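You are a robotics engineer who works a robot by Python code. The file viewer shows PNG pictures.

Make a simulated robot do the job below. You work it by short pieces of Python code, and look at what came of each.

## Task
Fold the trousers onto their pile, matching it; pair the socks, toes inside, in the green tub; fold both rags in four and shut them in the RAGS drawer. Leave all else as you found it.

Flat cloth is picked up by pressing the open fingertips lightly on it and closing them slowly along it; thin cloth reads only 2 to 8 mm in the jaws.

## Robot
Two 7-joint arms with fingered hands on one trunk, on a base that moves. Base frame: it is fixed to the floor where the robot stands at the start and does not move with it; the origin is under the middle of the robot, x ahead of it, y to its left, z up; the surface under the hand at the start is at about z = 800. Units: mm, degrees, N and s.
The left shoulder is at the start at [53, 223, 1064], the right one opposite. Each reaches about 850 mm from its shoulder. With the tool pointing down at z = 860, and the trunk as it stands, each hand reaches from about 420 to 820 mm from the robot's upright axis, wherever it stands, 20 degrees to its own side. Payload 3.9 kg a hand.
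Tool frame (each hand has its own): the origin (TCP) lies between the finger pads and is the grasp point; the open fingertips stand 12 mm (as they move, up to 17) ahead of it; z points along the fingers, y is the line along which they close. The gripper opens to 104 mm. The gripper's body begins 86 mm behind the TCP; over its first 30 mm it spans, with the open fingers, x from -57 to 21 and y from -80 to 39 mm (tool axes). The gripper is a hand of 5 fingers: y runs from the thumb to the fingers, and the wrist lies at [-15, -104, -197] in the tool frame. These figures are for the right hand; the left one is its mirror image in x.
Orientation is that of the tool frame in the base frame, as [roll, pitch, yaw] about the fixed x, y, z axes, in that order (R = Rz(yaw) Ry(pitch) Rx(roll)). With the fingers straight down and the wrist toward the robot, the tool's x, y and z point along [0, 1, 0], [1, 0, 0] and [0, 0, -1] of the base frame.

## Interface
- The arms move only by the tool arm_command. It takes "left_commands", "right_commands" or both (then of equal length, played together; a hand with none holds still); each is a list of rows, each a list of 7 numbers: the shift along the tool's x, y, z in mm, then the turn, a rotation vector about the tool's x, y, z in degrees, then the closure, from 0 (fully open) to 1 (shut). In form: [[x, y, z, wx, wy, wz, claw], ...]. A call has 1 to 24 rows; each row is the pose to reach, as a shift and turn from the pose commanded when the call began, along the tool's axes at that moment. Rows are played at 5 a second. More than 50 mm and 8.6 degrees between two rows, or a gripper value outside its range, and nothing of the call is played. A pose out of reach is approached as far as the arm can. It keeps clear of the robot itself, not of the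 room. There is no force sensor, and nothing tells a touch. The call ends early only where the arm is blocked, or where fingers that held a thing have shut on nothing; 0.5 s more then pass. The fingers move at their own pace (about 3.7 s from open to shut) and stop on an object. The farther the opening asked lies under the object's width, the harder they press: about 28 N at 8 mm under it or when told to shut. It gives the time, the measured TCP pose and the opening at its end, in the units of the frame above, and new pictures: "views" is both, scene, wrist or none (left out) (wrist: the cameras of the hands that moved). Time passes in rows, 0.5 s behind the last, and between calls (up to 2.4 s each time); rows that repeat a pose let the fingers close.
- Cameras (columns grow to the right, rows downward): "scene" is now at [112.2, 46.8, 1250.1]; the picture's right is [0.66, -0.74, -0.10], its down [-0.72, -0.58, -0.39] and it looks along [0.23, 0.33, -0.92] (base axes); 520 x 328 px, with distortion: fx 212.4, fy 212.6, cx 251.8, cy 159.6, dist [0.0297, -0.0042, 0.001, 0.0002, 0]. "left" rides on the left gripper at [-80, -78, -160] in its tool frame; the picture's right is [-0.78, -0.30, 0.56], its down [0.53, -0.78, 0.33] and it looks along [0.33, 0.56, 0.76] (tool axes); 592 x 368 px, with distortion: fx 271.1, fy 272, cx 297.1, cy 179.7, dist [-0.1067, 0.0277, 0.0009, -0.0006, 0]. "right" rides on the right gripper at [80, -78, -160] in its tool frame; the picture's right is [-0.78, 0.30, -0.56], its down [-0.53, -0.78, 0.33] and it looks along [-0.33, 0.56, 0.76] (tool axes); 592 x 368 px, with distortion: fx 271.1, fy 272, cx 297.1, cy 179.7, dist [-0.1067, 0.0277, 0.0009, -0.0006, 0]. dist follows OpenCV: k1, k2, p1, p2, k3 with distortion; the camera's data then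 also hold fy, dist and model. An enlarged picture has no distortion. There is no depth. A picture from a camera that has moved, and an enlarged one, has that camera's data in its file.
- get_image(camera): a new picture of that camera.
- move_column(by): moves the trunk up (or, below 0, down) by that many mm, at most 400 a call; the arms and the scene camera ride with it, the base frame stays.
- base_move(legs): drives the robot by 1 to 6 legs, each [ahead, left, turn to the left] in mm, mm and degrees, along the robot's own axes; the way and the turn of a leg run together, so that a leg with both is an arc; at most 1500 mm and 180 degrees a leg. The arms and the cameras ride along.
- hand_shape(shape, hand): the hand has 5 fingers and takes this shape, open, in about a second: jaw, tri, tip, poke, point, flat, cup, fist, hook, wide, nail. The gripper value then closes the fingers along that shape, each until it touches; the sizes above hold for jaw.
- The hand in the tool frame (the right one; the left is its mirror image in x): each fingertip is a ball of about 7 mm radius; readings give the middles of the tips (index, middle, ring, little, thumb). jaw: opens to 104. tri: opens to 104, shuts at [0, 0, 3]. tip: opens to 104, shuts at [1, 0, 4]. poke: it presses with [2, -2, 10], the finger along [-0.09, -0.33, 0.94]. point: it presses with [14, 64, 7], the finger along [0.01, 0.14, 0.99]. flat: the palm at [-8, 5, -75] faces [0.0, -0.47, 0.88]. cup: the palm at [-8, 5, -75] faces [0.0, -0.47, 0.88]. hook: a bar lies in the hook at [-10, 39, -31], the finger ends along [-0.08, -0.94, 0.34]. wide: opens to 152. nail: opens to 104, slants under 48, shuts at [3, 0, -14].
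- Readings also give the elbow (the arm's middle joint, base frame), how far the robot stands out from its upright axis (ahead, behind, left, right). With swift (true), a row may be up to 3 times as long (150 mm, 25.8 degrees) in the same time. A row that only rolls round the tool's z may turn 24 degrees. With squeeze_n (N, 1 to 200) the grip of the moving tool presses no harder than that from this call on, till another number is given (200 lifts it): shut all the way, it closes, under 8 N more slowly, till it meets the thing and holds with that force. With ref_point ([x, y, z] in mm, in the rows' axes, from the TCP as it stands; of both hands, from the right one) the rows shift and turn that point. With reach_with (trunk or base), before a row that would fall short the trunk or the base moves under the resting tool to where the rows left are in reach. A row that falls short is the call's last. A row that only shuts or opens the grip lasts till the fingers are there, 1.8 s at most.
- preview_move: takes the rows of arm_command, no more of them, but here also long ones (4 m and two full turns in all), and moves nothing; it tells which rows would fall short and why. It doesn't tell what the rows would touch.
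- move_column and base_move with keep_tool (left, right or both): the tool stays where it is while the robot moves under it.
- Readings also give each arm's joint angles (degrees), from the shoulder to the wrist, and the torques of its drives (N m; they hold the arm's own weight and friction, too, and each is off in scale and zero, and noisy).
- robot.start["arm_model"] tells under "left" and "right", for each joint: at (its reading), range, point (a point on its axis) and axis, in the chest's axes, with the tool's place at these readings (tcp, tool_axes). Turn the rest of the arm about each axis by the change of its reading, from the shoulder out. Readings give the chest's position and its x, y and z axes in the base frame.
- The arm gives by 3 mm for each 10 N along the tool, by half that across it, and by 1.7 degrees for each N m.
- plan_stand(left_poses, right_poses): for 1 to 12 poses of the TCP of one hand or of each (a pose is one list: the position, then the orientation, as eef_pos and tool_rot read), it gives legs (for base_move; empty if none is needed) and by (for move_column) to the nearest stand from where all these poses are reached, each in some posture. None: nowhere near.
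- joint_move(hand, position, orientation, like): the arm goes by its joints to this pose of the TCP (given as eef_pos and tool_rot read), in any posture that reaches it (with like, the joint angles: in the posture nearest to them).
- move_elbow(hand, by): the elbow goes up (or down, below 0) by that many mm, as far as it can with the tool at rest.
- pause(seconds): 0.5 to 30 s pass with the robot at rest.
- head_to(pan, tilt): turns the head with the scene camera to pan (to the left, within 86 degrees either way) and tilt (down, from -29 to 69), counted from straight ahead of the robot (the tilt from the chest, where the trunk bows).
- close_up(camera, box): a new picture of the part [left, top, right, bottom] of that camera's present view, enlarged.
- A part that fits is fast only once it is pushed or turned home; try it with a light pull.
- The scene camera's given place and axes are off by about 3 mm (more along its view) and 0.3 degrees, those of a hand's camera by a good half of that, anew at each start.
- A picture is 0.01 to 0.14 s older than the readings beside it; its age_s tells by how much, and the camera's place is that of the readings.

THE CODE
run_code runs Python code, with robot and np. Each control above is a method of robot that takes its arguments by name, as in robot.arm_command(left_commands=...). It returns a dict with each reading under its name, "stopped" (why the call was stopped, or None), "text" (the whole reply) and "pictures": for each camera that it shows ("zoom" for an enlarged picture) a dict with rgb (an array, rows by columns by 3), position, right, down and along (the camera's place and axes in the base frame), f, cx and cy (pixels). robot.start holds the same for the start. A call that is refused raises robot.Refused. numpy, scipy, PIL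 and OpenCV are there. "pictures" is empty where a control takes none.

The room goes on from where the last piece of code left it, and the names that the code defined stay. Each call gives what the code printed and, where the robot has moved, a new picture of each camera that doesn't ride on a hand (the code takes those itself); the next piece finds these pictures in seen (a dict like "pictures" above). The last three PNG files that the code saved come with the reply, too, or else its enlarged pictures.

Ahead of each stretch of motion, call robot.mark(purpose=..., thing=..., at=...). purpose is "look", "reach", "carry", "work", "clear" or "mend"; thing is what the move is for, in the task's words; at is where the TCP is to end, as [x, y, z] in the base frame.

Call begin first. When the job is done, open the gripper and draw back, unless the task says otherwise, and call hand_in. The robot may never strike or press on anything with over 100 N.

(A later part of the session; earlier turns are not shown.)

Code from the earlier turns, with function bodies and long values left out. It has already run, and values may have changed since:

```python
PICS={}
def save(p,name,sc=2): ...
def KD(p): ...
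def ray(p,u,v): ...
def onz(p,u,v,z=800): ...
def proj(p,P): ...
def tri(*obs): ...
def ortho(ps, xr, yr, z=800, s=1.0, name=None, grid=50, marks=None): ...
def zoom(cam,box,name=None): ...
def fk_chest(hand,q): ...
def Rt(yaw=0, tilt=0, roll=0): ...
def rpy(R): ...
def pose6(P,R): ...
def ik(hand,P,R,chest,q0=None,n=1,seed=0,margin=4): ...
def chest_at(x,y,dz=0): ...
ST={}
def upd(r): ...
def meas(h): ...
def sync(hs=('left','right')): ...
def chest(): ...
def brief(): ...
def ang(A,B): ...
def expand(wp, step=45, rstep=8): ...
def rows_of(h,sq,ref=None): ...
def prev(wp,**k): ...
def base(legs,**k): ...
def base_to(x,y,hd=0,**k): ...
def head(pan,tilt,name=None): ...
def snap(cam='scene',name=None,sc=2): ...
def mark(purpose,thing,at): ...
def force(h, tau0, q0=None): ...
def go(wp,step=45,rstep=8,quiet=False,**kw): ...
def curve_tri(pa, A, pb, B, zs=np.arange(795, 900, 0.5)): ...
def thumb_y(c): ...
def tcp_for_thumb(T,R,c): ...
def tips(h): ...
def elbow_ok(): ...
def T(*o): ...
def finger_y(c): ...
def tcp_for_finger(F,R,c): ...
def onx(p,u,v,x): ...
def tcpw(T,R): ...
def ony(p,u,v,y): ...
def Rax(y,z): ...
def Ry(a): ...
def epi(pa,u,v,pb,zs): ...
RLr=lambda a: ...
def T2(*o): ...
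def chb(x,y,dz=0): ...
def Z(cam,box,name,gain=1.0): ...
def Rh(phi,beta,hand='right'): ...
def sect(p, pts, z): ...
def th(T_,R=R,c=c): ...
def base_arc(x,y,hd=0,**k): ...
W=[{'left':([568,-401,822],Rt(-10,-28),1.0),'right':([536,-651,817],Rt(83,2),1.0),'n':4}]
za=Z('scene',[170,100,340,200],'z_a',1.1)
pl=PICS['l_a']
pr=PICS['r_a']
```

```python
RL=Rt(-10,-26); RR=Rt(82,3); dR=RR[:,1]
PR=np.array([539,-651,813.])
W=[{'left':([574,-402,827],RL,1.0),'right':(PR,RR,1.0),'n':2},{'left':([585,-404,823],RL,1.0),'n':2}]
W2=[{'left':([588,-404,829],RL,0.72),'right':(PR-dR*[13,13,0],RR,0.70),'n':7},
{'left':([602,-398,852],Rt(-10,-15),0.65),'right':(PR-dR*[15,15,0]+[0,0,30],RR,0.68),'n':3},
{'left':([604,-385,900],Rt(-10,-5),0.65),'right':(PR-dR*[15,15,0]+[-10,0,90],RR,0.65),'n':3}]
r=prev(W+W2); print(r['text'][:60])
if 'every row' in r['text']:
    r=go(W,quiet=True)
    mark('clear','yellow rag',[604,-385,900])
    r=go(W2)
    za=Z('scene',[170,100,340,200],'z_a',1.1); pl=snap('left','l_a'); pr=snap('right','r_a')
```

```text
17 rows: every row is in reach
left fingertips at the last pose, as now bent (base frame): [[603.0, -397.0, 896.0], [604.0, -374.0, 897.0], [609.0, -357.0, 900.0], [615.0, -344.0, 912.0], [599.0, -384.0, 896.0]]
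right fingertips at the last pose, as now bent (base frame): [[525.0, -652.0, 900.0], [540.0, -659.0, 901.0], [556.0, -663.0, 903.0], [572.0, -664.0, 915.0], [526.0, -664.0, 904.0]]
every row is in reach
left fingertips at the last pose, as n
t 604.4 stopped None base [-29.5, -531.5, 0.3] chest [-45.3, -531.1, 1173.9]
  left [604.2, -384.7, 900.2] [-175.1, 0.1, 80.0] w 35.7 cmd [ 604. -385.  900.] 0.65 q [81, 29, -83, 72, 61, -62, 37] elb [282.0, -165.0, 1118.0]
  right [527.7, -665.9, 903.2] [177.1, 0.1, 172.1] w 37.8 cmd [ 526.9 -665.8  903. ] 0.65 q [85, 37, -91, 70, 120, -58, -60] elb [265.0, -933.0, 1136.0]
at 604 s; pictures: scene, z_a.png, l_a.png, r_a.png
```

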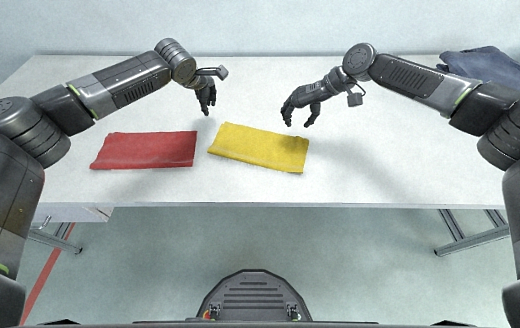

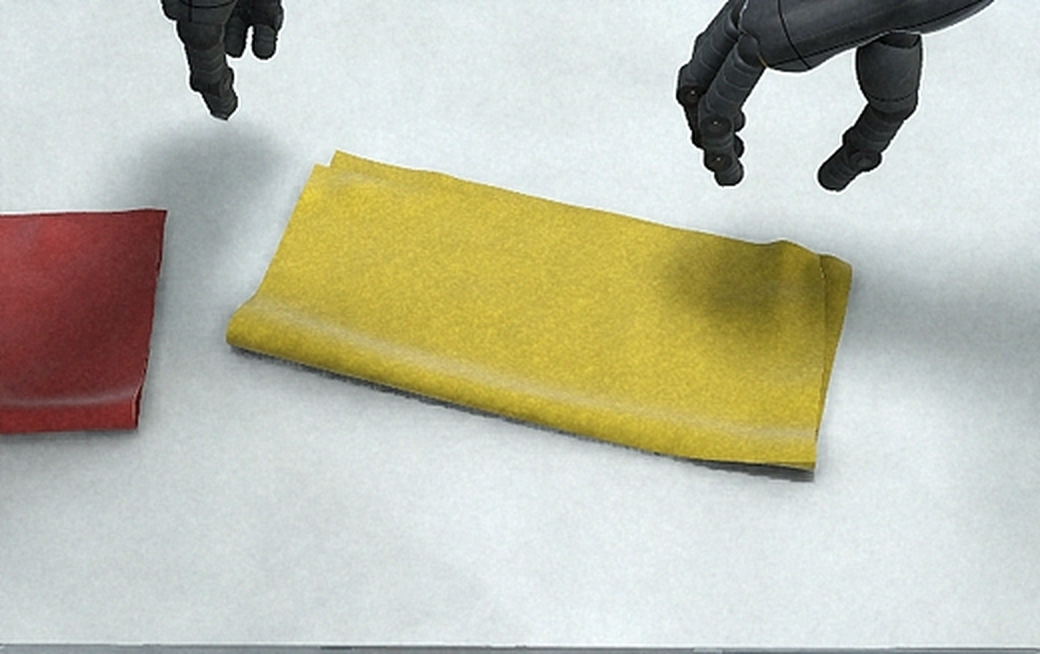

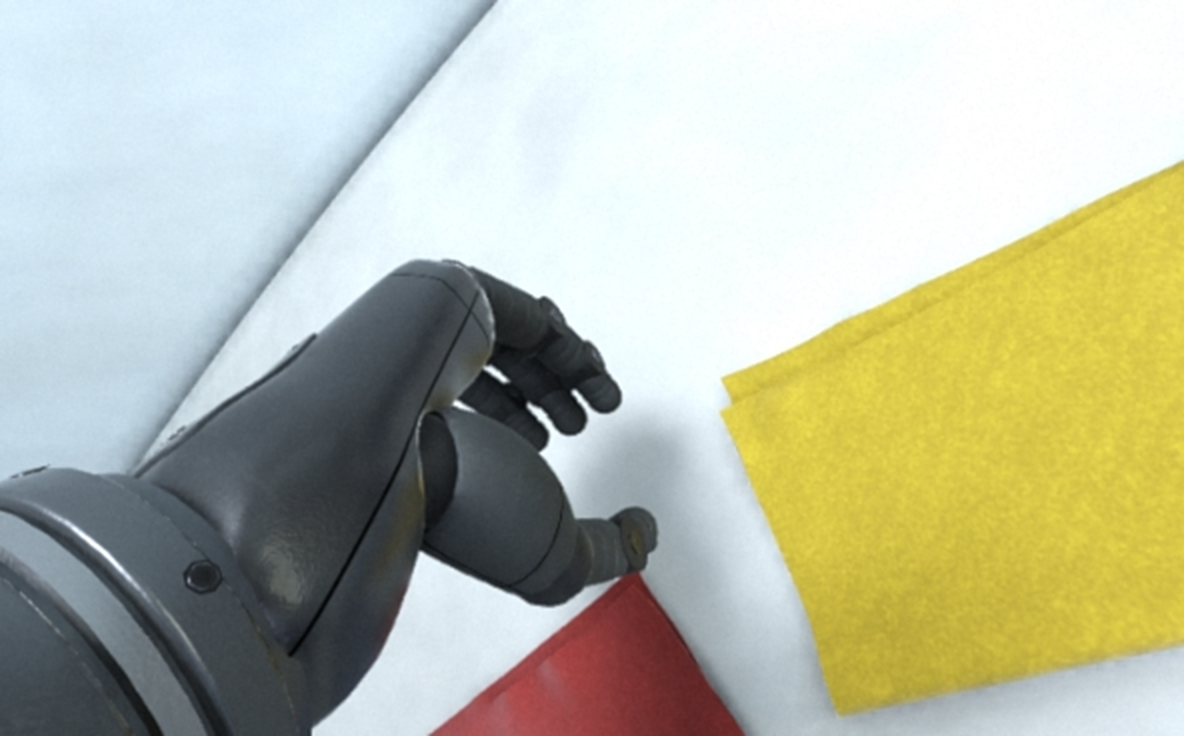

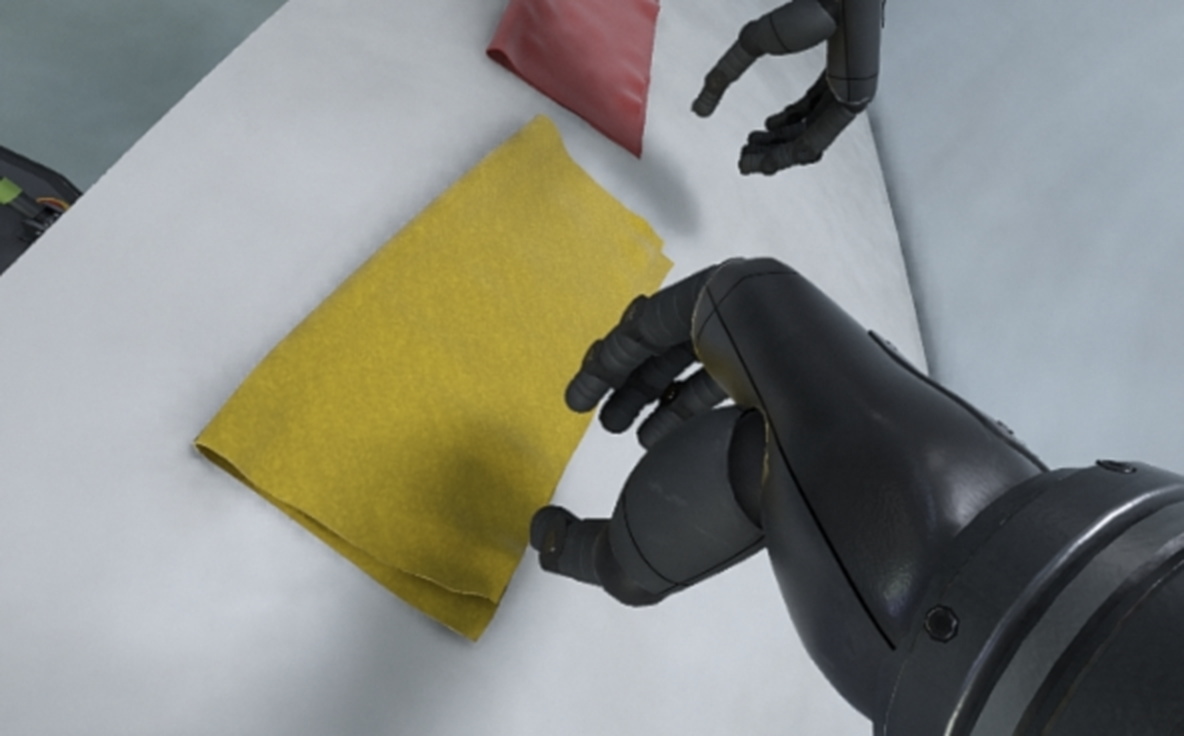

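```python
pl=PICS['l_a']; pr=PICS['r_a']
cL=[onz(pl,722/2,378/2,802),onz(pl,720/2,412/2,805),onz(pl,840/2,714/2,808)]
cR=[onz(pr,477/2,640/2,803),onz(pr,498/2,602/2,807),onz(pr,195/2,442/2,808)]
print(cL,cR,onz(pr,672/2,263/2,802),onz(pr,540/2,114/2,812))
o=ortho([za],(370,680),(-760,-340),z=804,s=2.4,name='o_y',grid=50)
```

```text
[array([ 640.9, -424.3,  802. ]), array([ 626.4, -412.9,  805. ]), array([ 492. , -376.8,  808. ])] [array([ 548.2, -723.8,  803. ]), array([ 552.4, -705.9,  807. ]), array([ 407.1, -682.3,  808. ])] [ 635.8 -426.7  802. ] [ 489.5 -379.2  812. ]
at 604 s; pictures: o_y.png
```

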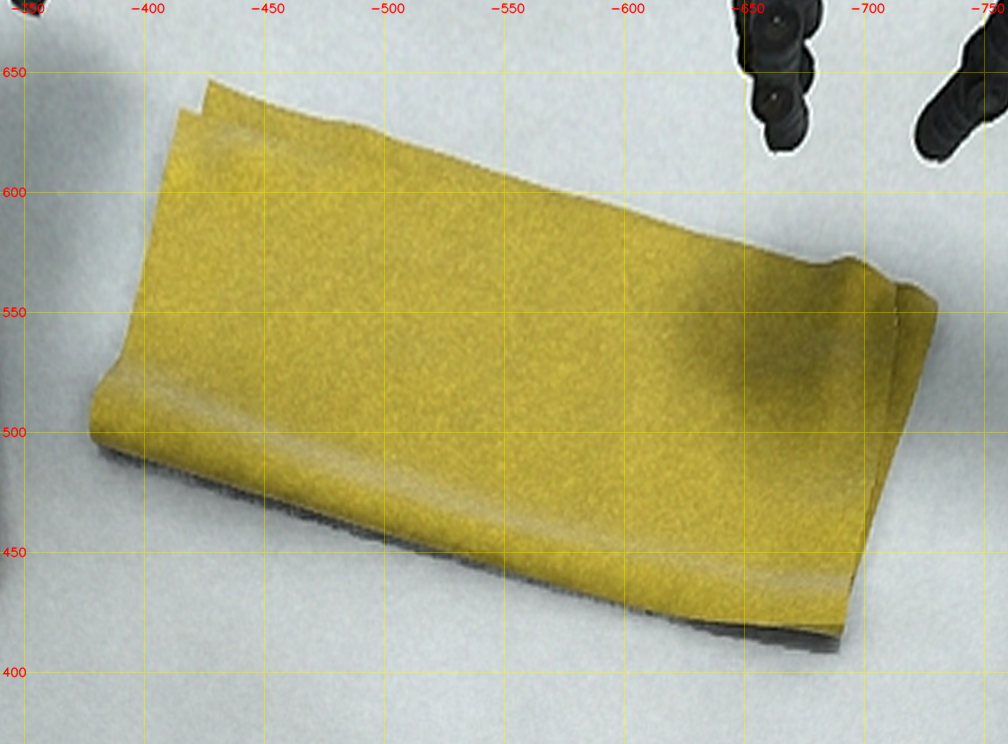

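```python
mark('reach','yellow rag',[513,-547,812])
PY=np.array([513,-546.5,811.5])
W=[{'right':(PY+[3,-15,35],Rt(75,2),0.5)},{'right':(PY,Rt(74.5,2),0.5),'n':3}]
r=go(W); print(tips('right'))
r=go([{'right':(PY,Rt(74.5,3.5),1.0),'n':12}],squeeze_n=20); print(tips('right'))
za=Z('scene',[190,100,330,200],'z_a',1.1); pr=snap('right','r_a')
```

```text
t 606.2 stopped None base [-29.5, -531.6, 0.3] chest [-46.0, -530.5, 1175.0]
  left [604.0, -384.3, 900.2] [-175.1, 0.1, 80.0] w 35.7 cmd [ 604. -385.  900.] 0.65 q [81, 29, -83, 72, 61, -62, 37] elb [282.0, -165.1, 1119.0]
  right [513.8, -545.4, 813.4] [178.2, 0.1, 164.6] w 52.1 cmd [ 513.  -546.5  811.5] 0.5 q [79, 23, -99, 70, 108, -40, -40] elb [293.0, -861.0, 1100.0]
[[ 516.4 -511.8  810.5]
 [ 533.7 -516.5  810.7]
 [ 550.  -520.6  812.8]
 [ 564.  -524.1  827. ]
 [ 505.7 -579.4  808.4]]
t 609.1 stopped None base [-29.5, -531.5, 0.3] chest [-45.7, -530.3, 1174.9]
  left [604.2, -384.1, 899.9] [-175.1, 0.1, 80.0] w 35.7 cmd [ 604. -385.  900.] 0.65 q [81, 29, -83, 72, 61, -62, 37] elb [282.0, -165.1, 1119.0]
  right [513.9, -545.0, 813.1] [176.6, 0.0, 164.5] w 9.4 cmd [ 513.  -546.5  811.5] 1.0 q [78, 24, -98, 70, 108, -39, -41] elb [290.0, -866.0, 1096.0]
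[[ 512.4 -527.4  810.5]
 [ 526.1 -542.6  808.9]
 [ 541.7 -552.4  813.4]
 [ 555.6 -555.1  825.4]
 [ 510.6 -556.2  810.6]]
at 610 s; pictures: scene, z_a.png, r_a.png
```

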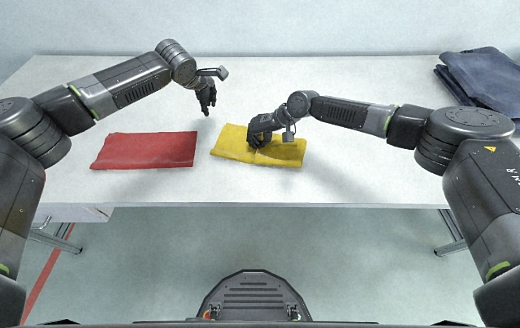

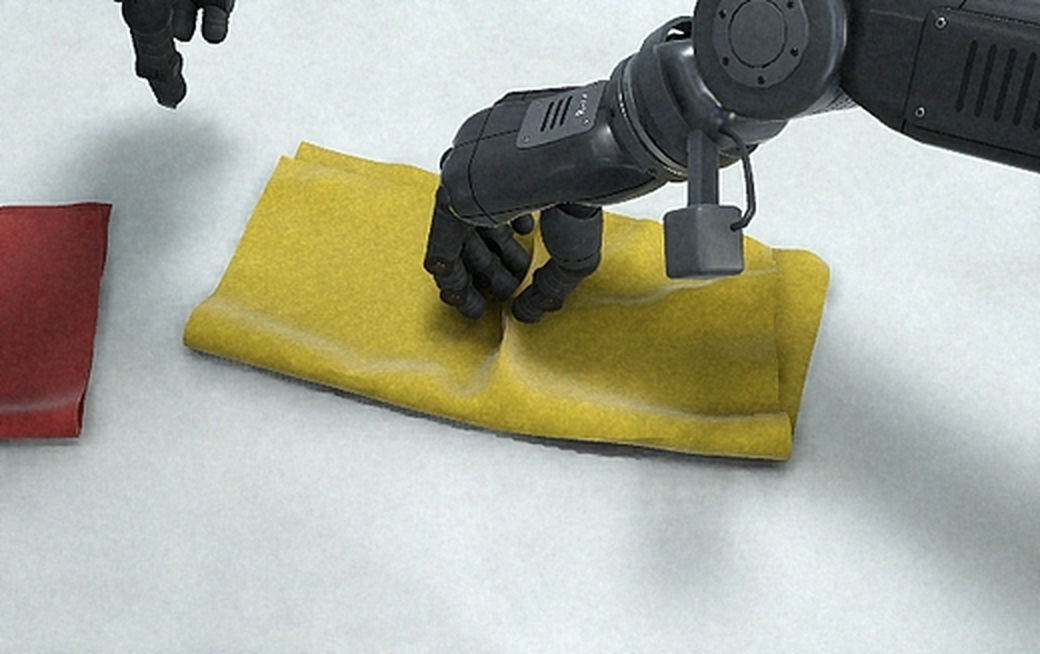

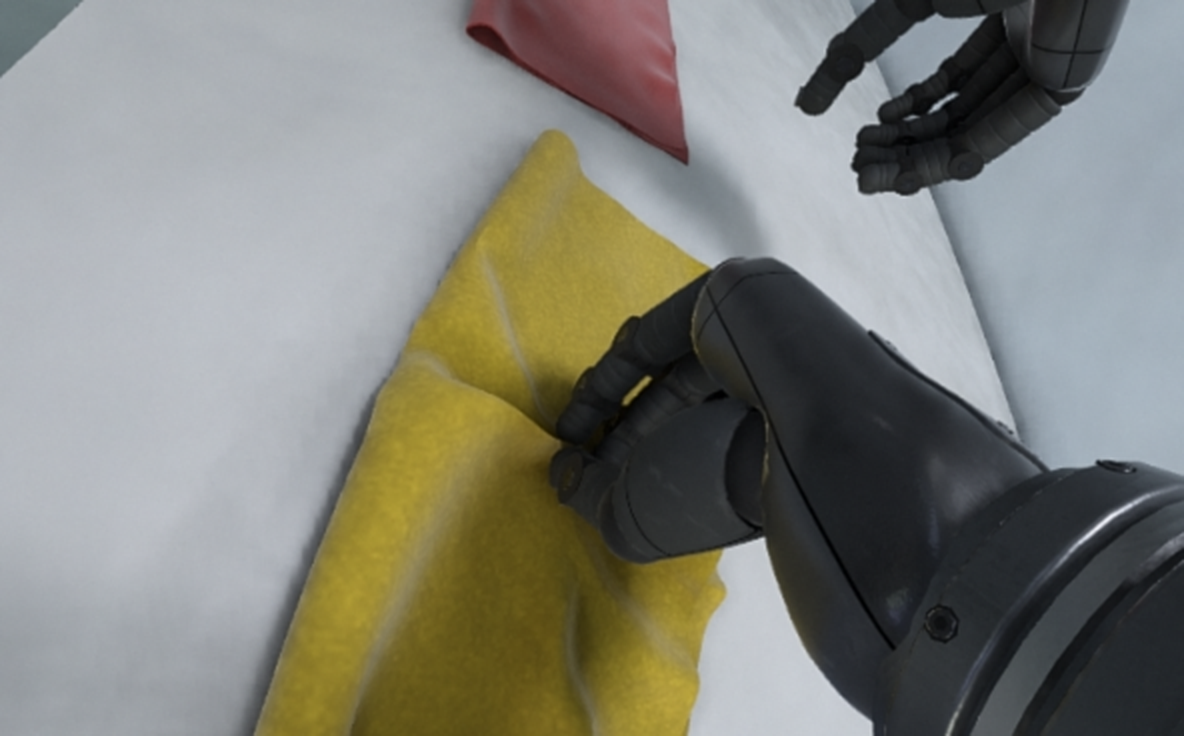

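```python
for nm,(u,v) in {'botL':(302,141),'topL':(280,155),'foldL':(185,340),'botR':(830,268),'topR':(775,258),'foldR':(791,458)}.items(): print(nm,onz(za,u/2,v/2,804))
o=ortho([za],(370,680),(-760,-340),z=804,s=2.4,name='o_y',grid=50)
zb=Z('right',[180,130,400,320],'z_b',1.3); zc=Z('scene',[235,125,285,170],'z_c',1.2)
```

```text
botL [ 645.2 -433.3  804. ]
topL [ 633.9 -421.4  804. ]
foldL [ 499.5 -383.1  804. ]
botR [ 549.6 -724.5  804. ]
topR [ 556.6 -695.7  804. ]
foldR [ 427.8 -687.3  804. ]
at 610 s; pictures: o_y.png, z_b.png, z_c.png
```

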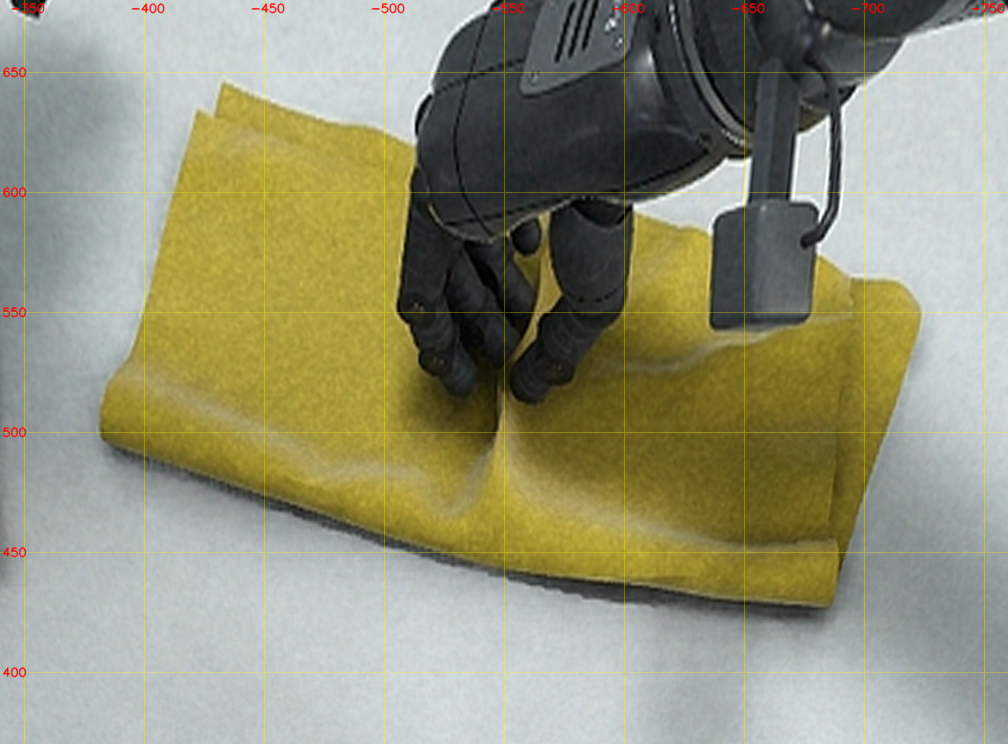

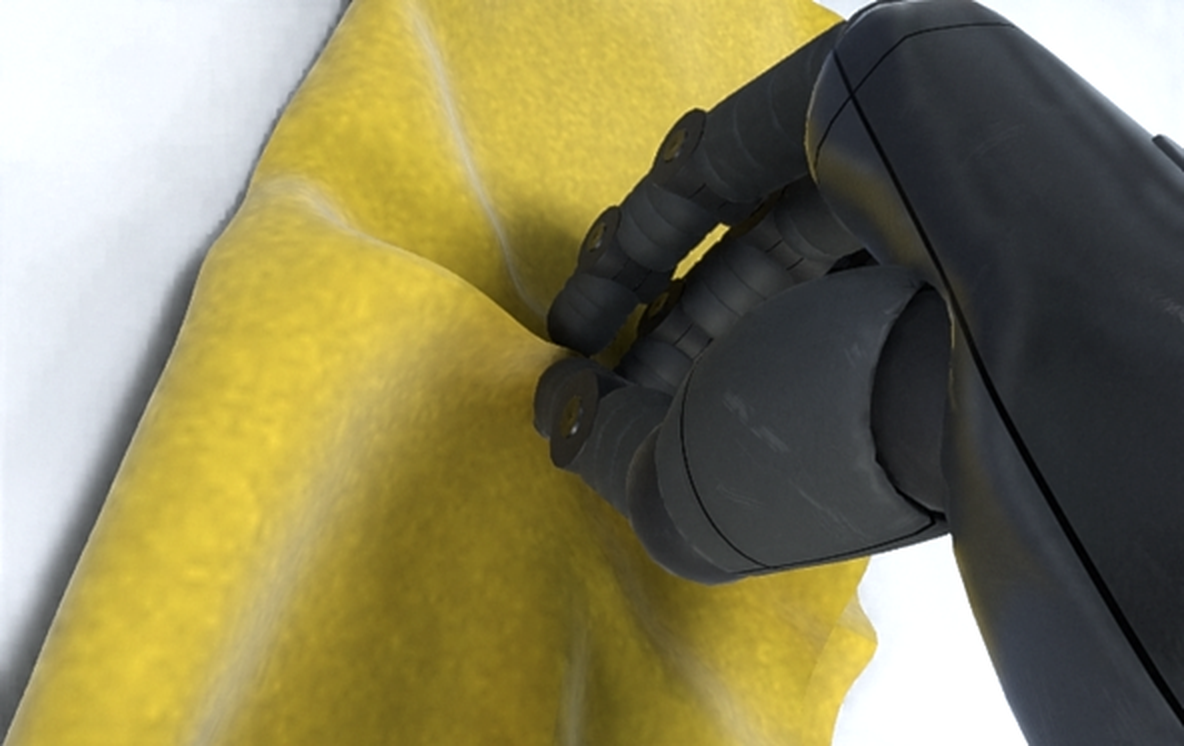

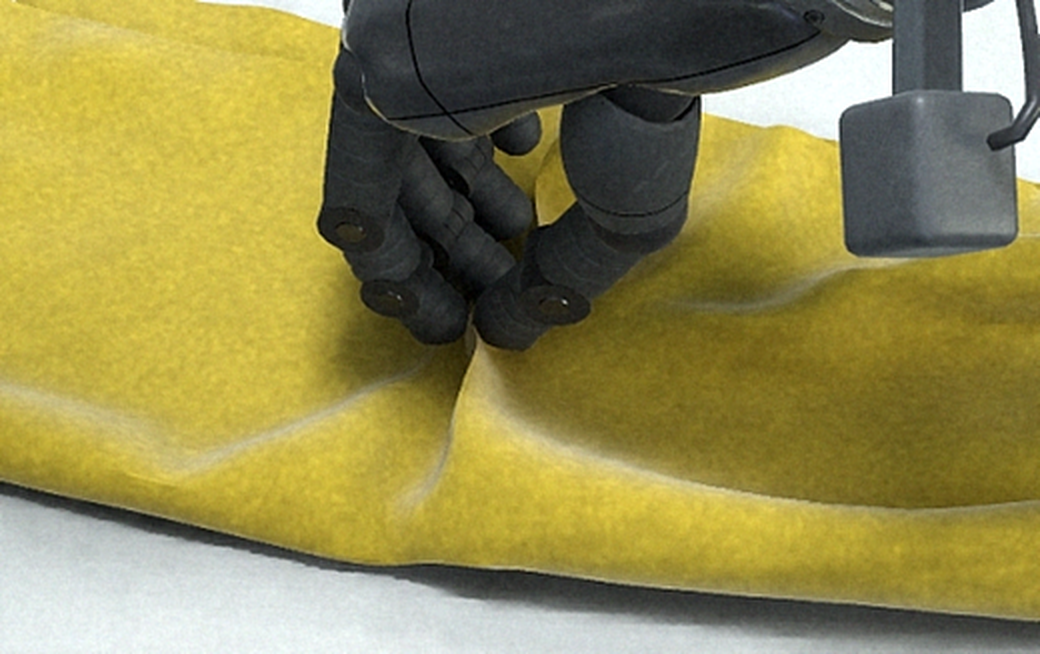

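```python
mark('mend','yellow rag',[440,-650,860])
d=Rt(74.5)[:,1]
W=[{'right':(PY-d*4,Rt(74.5,3),0.5),'n':11},{'right':(PY-d*4+[0,0,35],Rt(70,2),0.5),'n':2},{'right':([430,-650,865],Rt(10,2),0.55)}]
r=prev(W); print(r['text'][:60])
r=go(W)
za=Z('scene',[190,100,330,200],'z_a',1.1); pr=snap('right','r_a'); o=ortho([pr],(370,680),(-760,-340),z=804,s=2.4,name='o_y',grid=50)
```

```text
21 rows: every row is in reach
right fingertips at the last pose, as now bent (base frame): [[440.0, -642.0, 863.0], [436.0, -661.0, 861.0], [439.0, -677.0, 865.0], [444.0, -691.0, 877.0], [426.0, -649.0, 863.0]]
every row is in reach
right fingertips at the last pose, as 
t 615.5 stopped None base [-29.5, -531.5, 0.3] chest [-45.6, -531.0, 1173.7]
  left [604.3, -385.0, 899.6] [-175.1, 0.1, 80.0] w 35.7 cmd [ 604. -385.  900.] 0.65 q [81, 29, -83, 72, 62, -62, 37] elb [282.0, -166.0, 1118.1]
  right [431.4, -649.8, 865.1] [177.7, 0.2, 100.0] w 47.2 cmd [ 430. -650.  865.] 0.55 q [88, 43, -107, 119, 36, -64, 84] elb [244.0, -963.0, 1147.0]
at 616 s; pictures: scene, z_a.png, r_a.png, o_y.png
```

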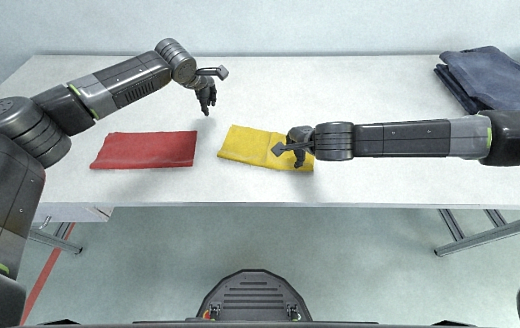

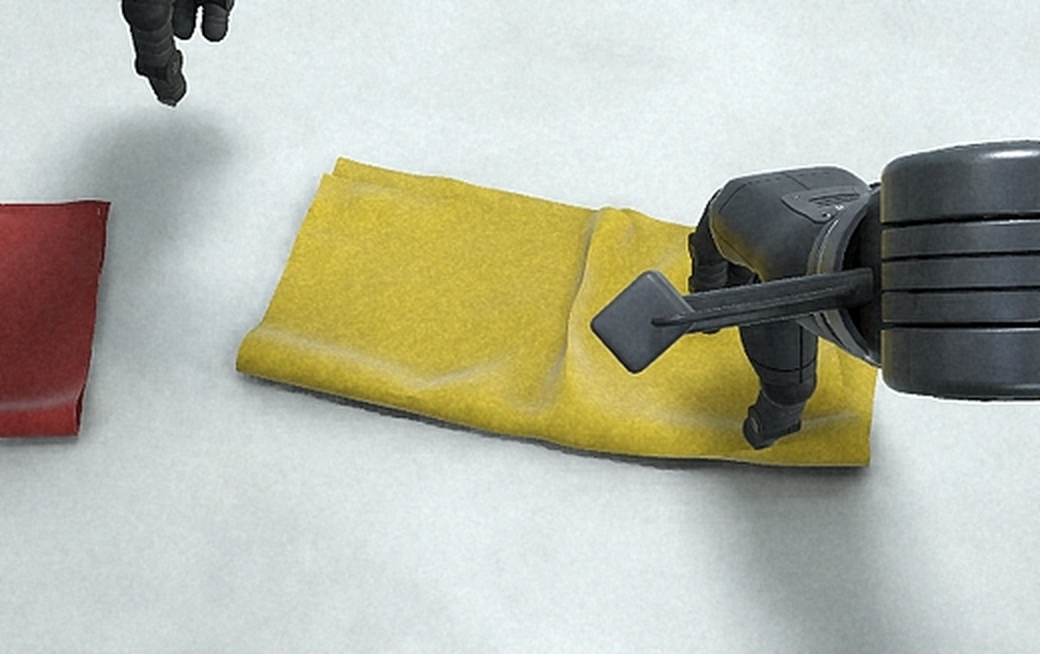

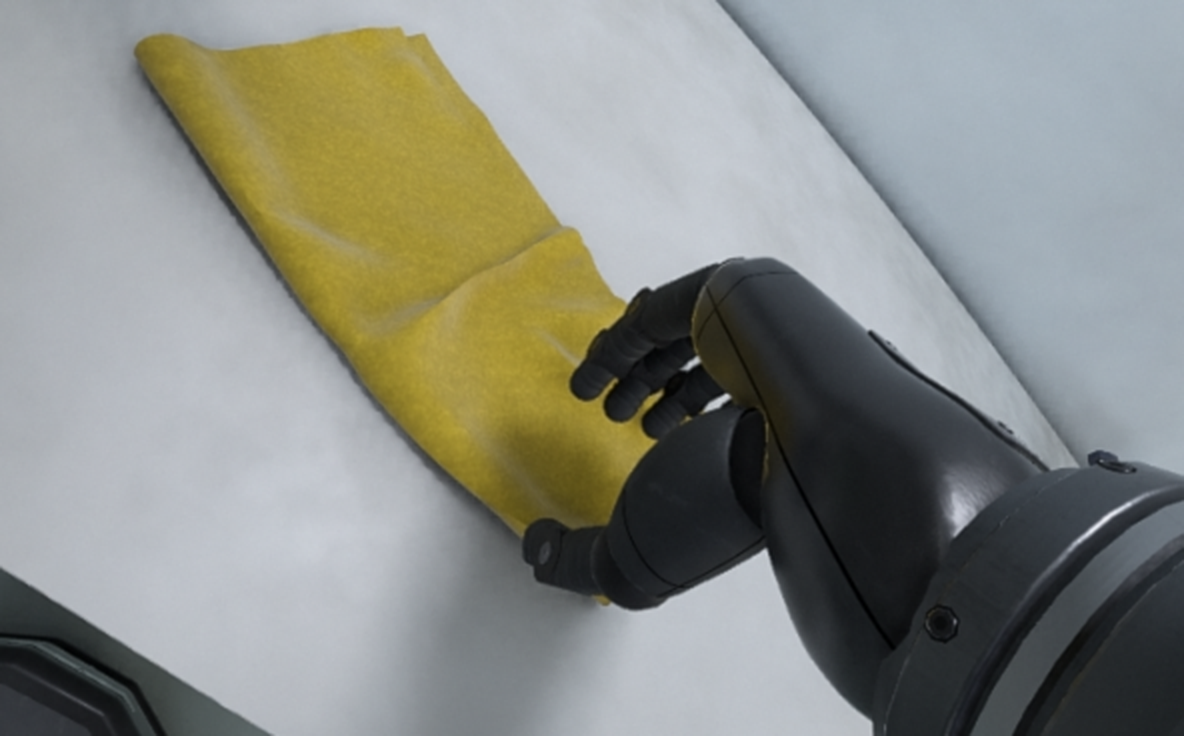

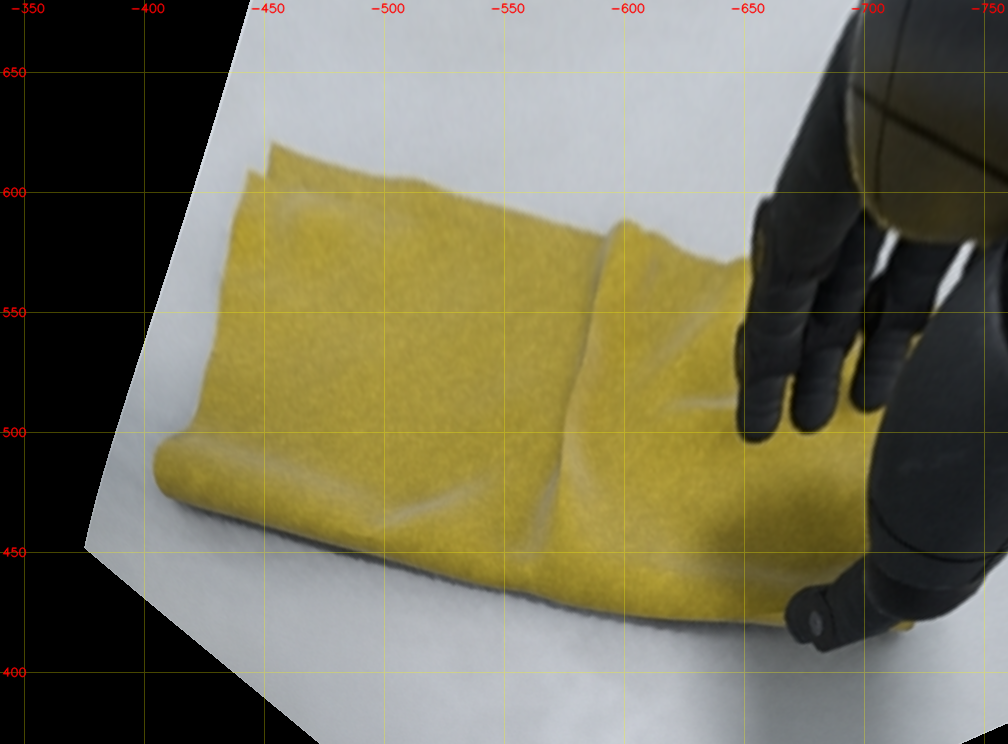

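```python
mark('mend','yellow rag',[525,-668,813])
RLp=Rt(-45,0); RRp=Rt(55,0)
W=[{'left':([555,-480,845],RLp,0.85),'right':([525,-632,845],RRp,0.85)},
   {'left':([550,-490,810.5],RLp,0.85),'right':([535,-628,812],RRp,0.85),'n':3}]
r=prev(W); print(r['text'][:60])
r=go(W); print(tips('left'),tips('right'))
r=go([{'right':([529,-663,812],RRp,0.85),'n':5}],quiet=True)
r=go([{'right':([520,-668,850],Rt(45,0),0.8),'n':2}],quiet=True)
za=Z('scene',[200,100,340,200],'z_a',1.1); pr=snap('right','r_a')
```

```text
9 rows: every row is in reach
left fingertips at the last pose, as now bent (base frame): [[564.0, -512.0, 807.0], [576.0, -500.0, 807.0], [588.0, -488.0, 811.0], [601.0, -480.0, 823.0], [532.0, -472.0, 808.0]]
right fingertips at the last pose, as now bent (base frame): [[549.0, -599.0, 808.0], [563.0, -609.0, 808.0], [577.0, -619.0, 812.0], [590.0, -626.0, 824.0], [518.0, -653.0, 809.0]]
every row is in reach
left fingertips at the last pose, as n
t 617.8 stopped None base [-29.5, -531.5, 0.3] chest [-46.3, -530.9, 1174.0]
  left [550.4, -490.2, 812.7] [179.7, -0.3, 44.9] w 15.7 cmd [ 550.  -490.   810.5] 0.85 q [71, 24, -85, 74, 68, -44, 7] elb [278.0, -190.0, 1064.0]
  right [535.4, -627.6, 813.2] [179.7, 0.1, 145.0] w 14.7 cmd [ 535. -628.  812.] 0.85 q [87, 31, -112, 76, 102, -28, -17] elb [281.0, -906.0, 1139.0]
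[[ 556.1 -504.8  809.3]
 [ 567.4 -492.8  808.4]
 [ 581.7 -481.6  812.9]
 [ 593.2 -472.2  825.6]
 [ 540.9 -480.4  810. ]] [[ 538.6 -611.7  809. ]
 [ 553.1 -621.7  809.6]
 [ 566.6 -631.4  812.8]
 [ 580.9 -638.7  825.8]
 [ 526.8 -640.5  810.4]]
at 621 s; pictures: scene, z_a.png, r_a.png
```

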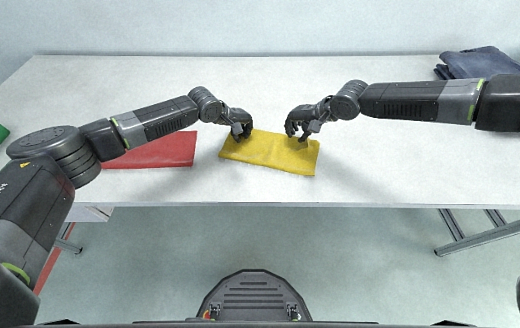

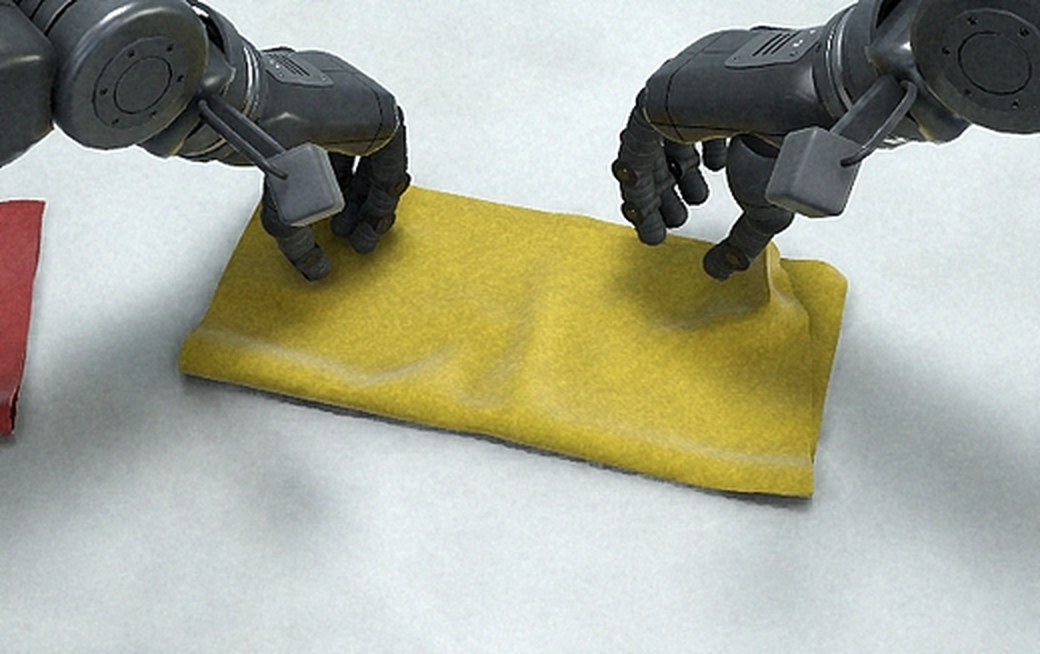

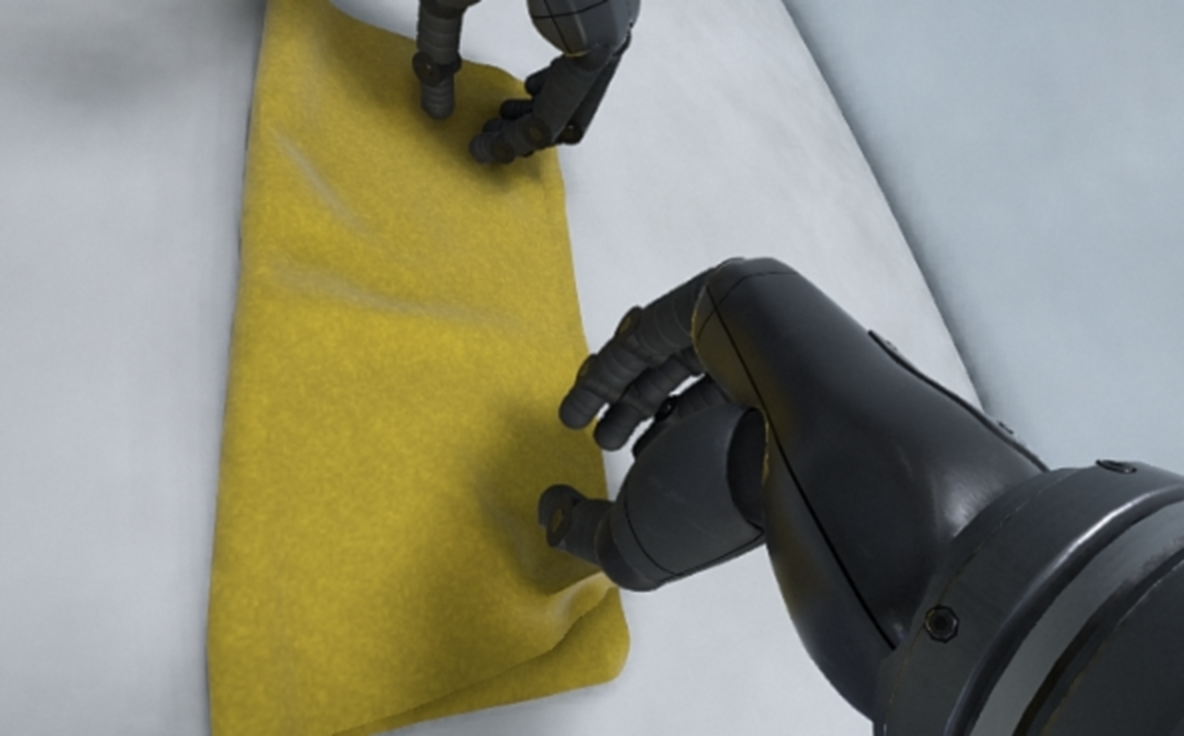

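```python
pr=PICS['r_a']
for nm,(u,v) in {'foldL':(180,370),'foldR':(812,497),'fold2':(700,490),'foldM':(490,437),'botR':(848,280),'topR':(810,315)}.items(): print(nm,onz(za,u/2,v/2,805))
print([onz(pr,u/2,v/2,806) for u,v in [(266,5),(230,350),(208,630),(212,730),(620,678),(420,722)]])
o=ortho([za],(370,680),(-760,-340),z=804,s=2.4,name='o_y',grid=50)
q=np.array(ST['right_joint angles'],float)
for P,yaw in [([420,-680,812],5),([350,-620,818],-20),([295,-520,818],-52)]:
    e,q=ik('right',P,Rt(yaw,0),chest(),q0=q); print(e,q)
```

```text
foldL [ 478.  -417.4  805. ]
foldR [ 403.7 -725.3  805. ]
fold2 [ 407.4 -672.5  805. ]
foldM [ 437.6 -573.3  805. ]
botR [ 538.5 -767.1  805. ]
topR [ 514.6 -742.9  805. ]
[array([ 467.1, -430.9,  806. ]), array([ 427.2, -594.1,  806. ]), array([ 403.6, -679.1,  806. ]), array([ 398.6, -705.6,  806. ]), array([ 532.7, -758.9,  806. ]), array([ 453.3, -732.5,  806. ])]
0.00844208112090595 [  85.5   43.7 -114.2  116.3   30.7  -61.4   91.1]
0.006106103905717259 [  67.8   29.4  -97.6  122.7   27.8 -101.8  113.6]
0.0004061042284229469 [  80.3   -2.3 -109.7  105.4   62.7 -111.   163.5]
at 621 s; pictures: o_y.png
```

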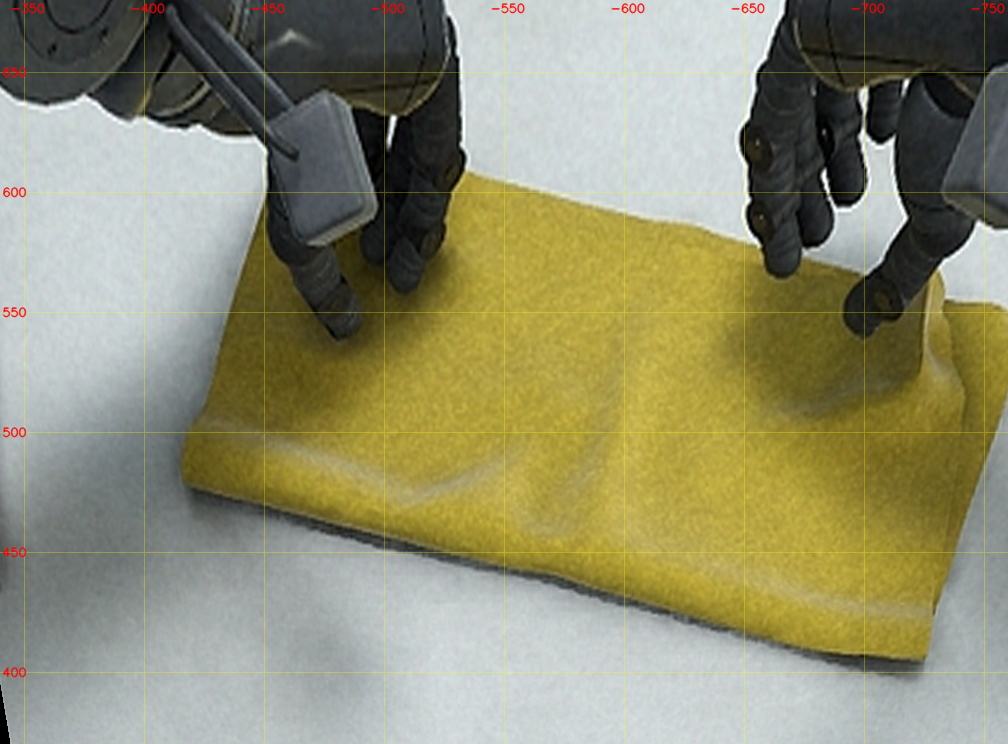

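```python
def rotz(v,a):
    a=np.radians(a); return np.array([np.cos(a)*v[0]-np.sin(a)*v[1],np.sin(a)*v[0]+np.cos(a)*v[1],v[2]])
piv=np.array([550,-490,810.5]); TR0=np.array([437,-639,806.5]); RRt=Rt(45,15); cR=0.7
def tow(a):
    v=rotz(np.array([TR0[0]-piv[0],TR0[1]-piv[1],0]),a); Tt=np.array([piv[0]+v[0],piv[1]+v[1],TR0[2]])
    return {'left':(piv+[0,0,0.7],Rt(-45+a,0),0.85),'right':(tcp_for_thumb(Tt,RRt,cR),RRt,cR),'n':2}
W0=[{'right':(tcp_for_thumb(TR0+[0,0,35],RRt,cR),RRt,cR)},{'right':(tcp_for_thumb(TR0,RRt,cR),RRt,cR),'n':3}]
W1=[tow(a) for a in (-7,-14,-20)]; W2=[tow(a) for a in (-28,-36,-44,-51,-58)]
r=prev(W0+W1+W2[:4]); print(r['text'][:60]); r2=prev([W2[-1]|{'n':None}]) ; print(r2['text'][:60]); print(W2[-1]['right'][0])
mark('work','yellow rag',W2[-1]['right'][0].round().tolist())
if 'every row' in r['text']:
    r=go(W0+W1); print(tips('right'))
    za=Z('scene',[200,110,340,210],'z_a',1.1); pr=snap('right','r_a')
```

```text
19 rows: every row is in reach
left fingertips at the last pose, as now bent (base frame): [[543.0, -504.0, 807.0], [560.0, -506.0, 807.0], [577.0, -508.0, 811.0], [591.0, -512.0, 823.0], [552.0, -475.0, 808.0]]
right fingertips at the last pose, as now bent (base frame): [[389.0, -463.0, 816.0], [401.0, -475.0, 816.0], [412.0, -488.0, 820.0], [420.0, -499.0, 832.0], [368.0, -492.0, 807.0]]
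every row is in reach
left fingertips at the last pose, as n
Traceback (most recent call last):
  File "code195", line 10, in <module>
    r=prev(W0+W1+W2[:4]); print(r['text'][:60]); r2=prev([W2[-1]|{'n':None}]) ; print(r2['text'][:60]); print(W2[-1]['right'][0])
                                                    ~~~~^^^^^^^^^^^^^^^^^^^^^
  File "code8", line 38, in prev
    seq=expand(wp,**k); n=len(next(iter(seq.values())))
  File "code8", line 27, in expand
    n=max([w.get('n',1)]+[int(np.ceil(np.linalg.norm(tg[h][0]-cur[h][0])/w.get('step',step)-1e-6)) for h in hs]+[int(np.ceil(ang(tg[h][1],cur[h][1])/w.get('rstep',rstep)-1e-6)) for h in hs])
TypeError: '>' not supported between instances of 'int' and 'NoneType'
at 621 s; pictures: scene
```

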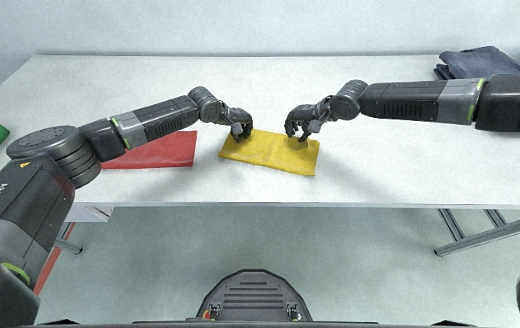

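```python
mark('work','yellow rag',W2[-1]['right'][0].round().tolist())
r=go(W0+W1); print(tips('right'))
za=Z('scene',[200,110,340,210],'z_a',1.1); pr=snap('right','r_a')
```

```text
t 623.5 stopped None base [-29.5, -531.6, 0.3] chest [-47.3, -531.5, 1175.2]
  left [550.4, -491.1, 813.2] [179.5, -0.1, 25.0] w 14.3 cmd [ 550.  -490.   811.2] 0.85 q [70, 22, -80, 63, 89, -49, -32] elb [281.0, -205.1, 1058.0]
  right [410.5, -576.4, 819.1] [165.3, 0.2, 135.2] w 31.8 cmd [ 408.4 -575.8  815.5] 0.7 q [65, 44, -94, 114, 23, -36, 51] elb [211.0, -969.0, 1058.0]
[[ 423.  -555.8  820.9]
 [ 434.7 -567.6  821.3]
 [ 446.  -580.5  825.2]
 [ 454.5 -591.1  837.7]
 [ 394.1 -592.4  810.1]]
at 623 s; pictures: scene, z_a.png, r_a.png
```

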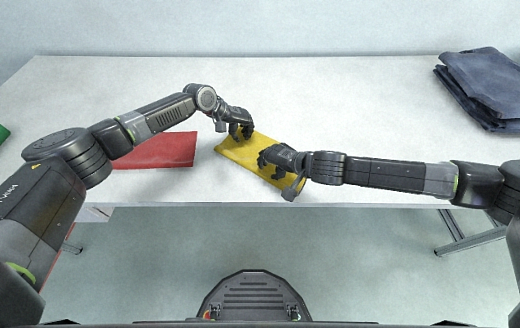

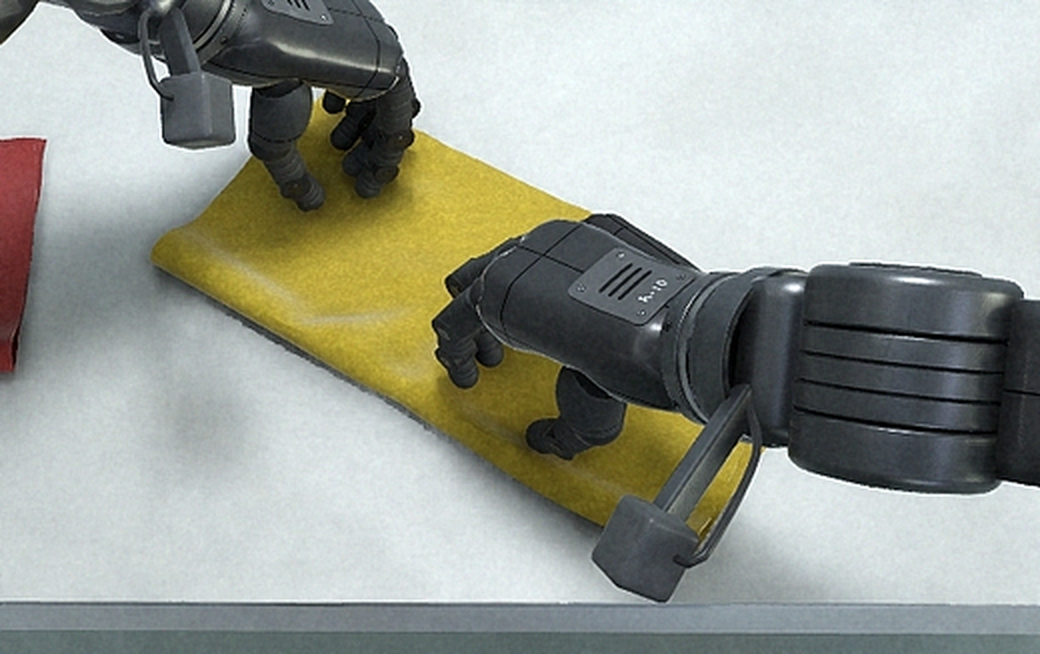

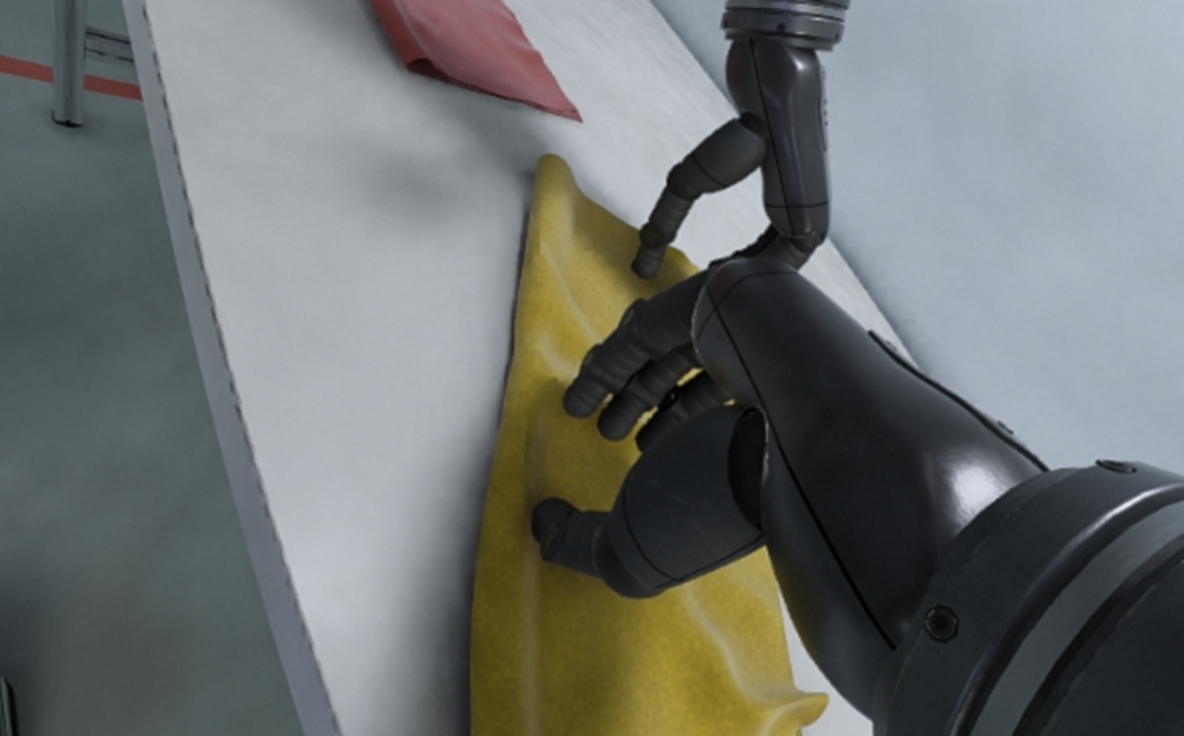

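```python
def tow(a,sh=0,dz=0):
    v=rotz(np.array([TR0[0]-piv[0],TR0[1]-piv[1],0]),a); s=np.array([-sh,-0.3*sh,dz]); Tt=np.array([piv[0]+v[0],piv[1]+v[1],TR0[2]+1])+s
    return {'left':(piv+[0,0,1.0]+s,Rt(-45+max(a,-60),0),0.85),'right':(tcp_for_thumb(Tt,RRt,cR),RRt,cR),'n':2}
W2=[tow(-28),tow(-36,3),tow(-44,8),tow(-51,13),tow(-58,18),tow(-64,22)]
W3=[tow(-64,22,45)]
r=prev(W2+W3); print(r['text'][:60])
if 'every row' in r['text']:
    r=go(W2+W3)
    za=Z('scene',[180,110,340,240],'z_a',1.1); pr=snap('right','r_a'); pl=snap('left','l_a')
```

```text
14 rows: every row is in reach
left fingertips at the last pose, as now bent (base frame): [[519.0, -510.0, 853.0], [535.0, -514.0, 853.0], [552.0, -518.0, 857.0], [566.0, -524.0, 869.0], [532.0, -481.0, 854.0]]
right fingertips at the last pose, as now bent (base frame): [[373.0, -424.0, 863.0], [385.0, -437.0, 863.0], [397.0, -449.0, 867.0], [406.0, -460.0, 879.0], [345.0, -461.0, 852.0]]
every row is in reach
left fingertips at the last pose, as n
t 626.9 stopped None base [-29.5, -531.5, 0.3] chest [-45.7, -530.8, 1174.0]
  left [527.9, -496.0, 856.4] [179.8, -0.2, -14.9] w 17.8 cmd [ 528.  -496.6  856.5] 0.85 q [75, 13, -75, 47, 106, -76, -78] elb [302.0, -253.0, 1081.0]
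  right [361.2, -444.8, 861.1] [164.9, 0.0, 135.2] w 32.5 cmd [ 360.1 -444.8  861.5] 0.7 q [64, 24, -90, 117, 18, -60, 60] elb [262.0, -867.0, 1025.0]
at 627 s; pictures: scene, z_a.png, r_a.png, l_a.png
```

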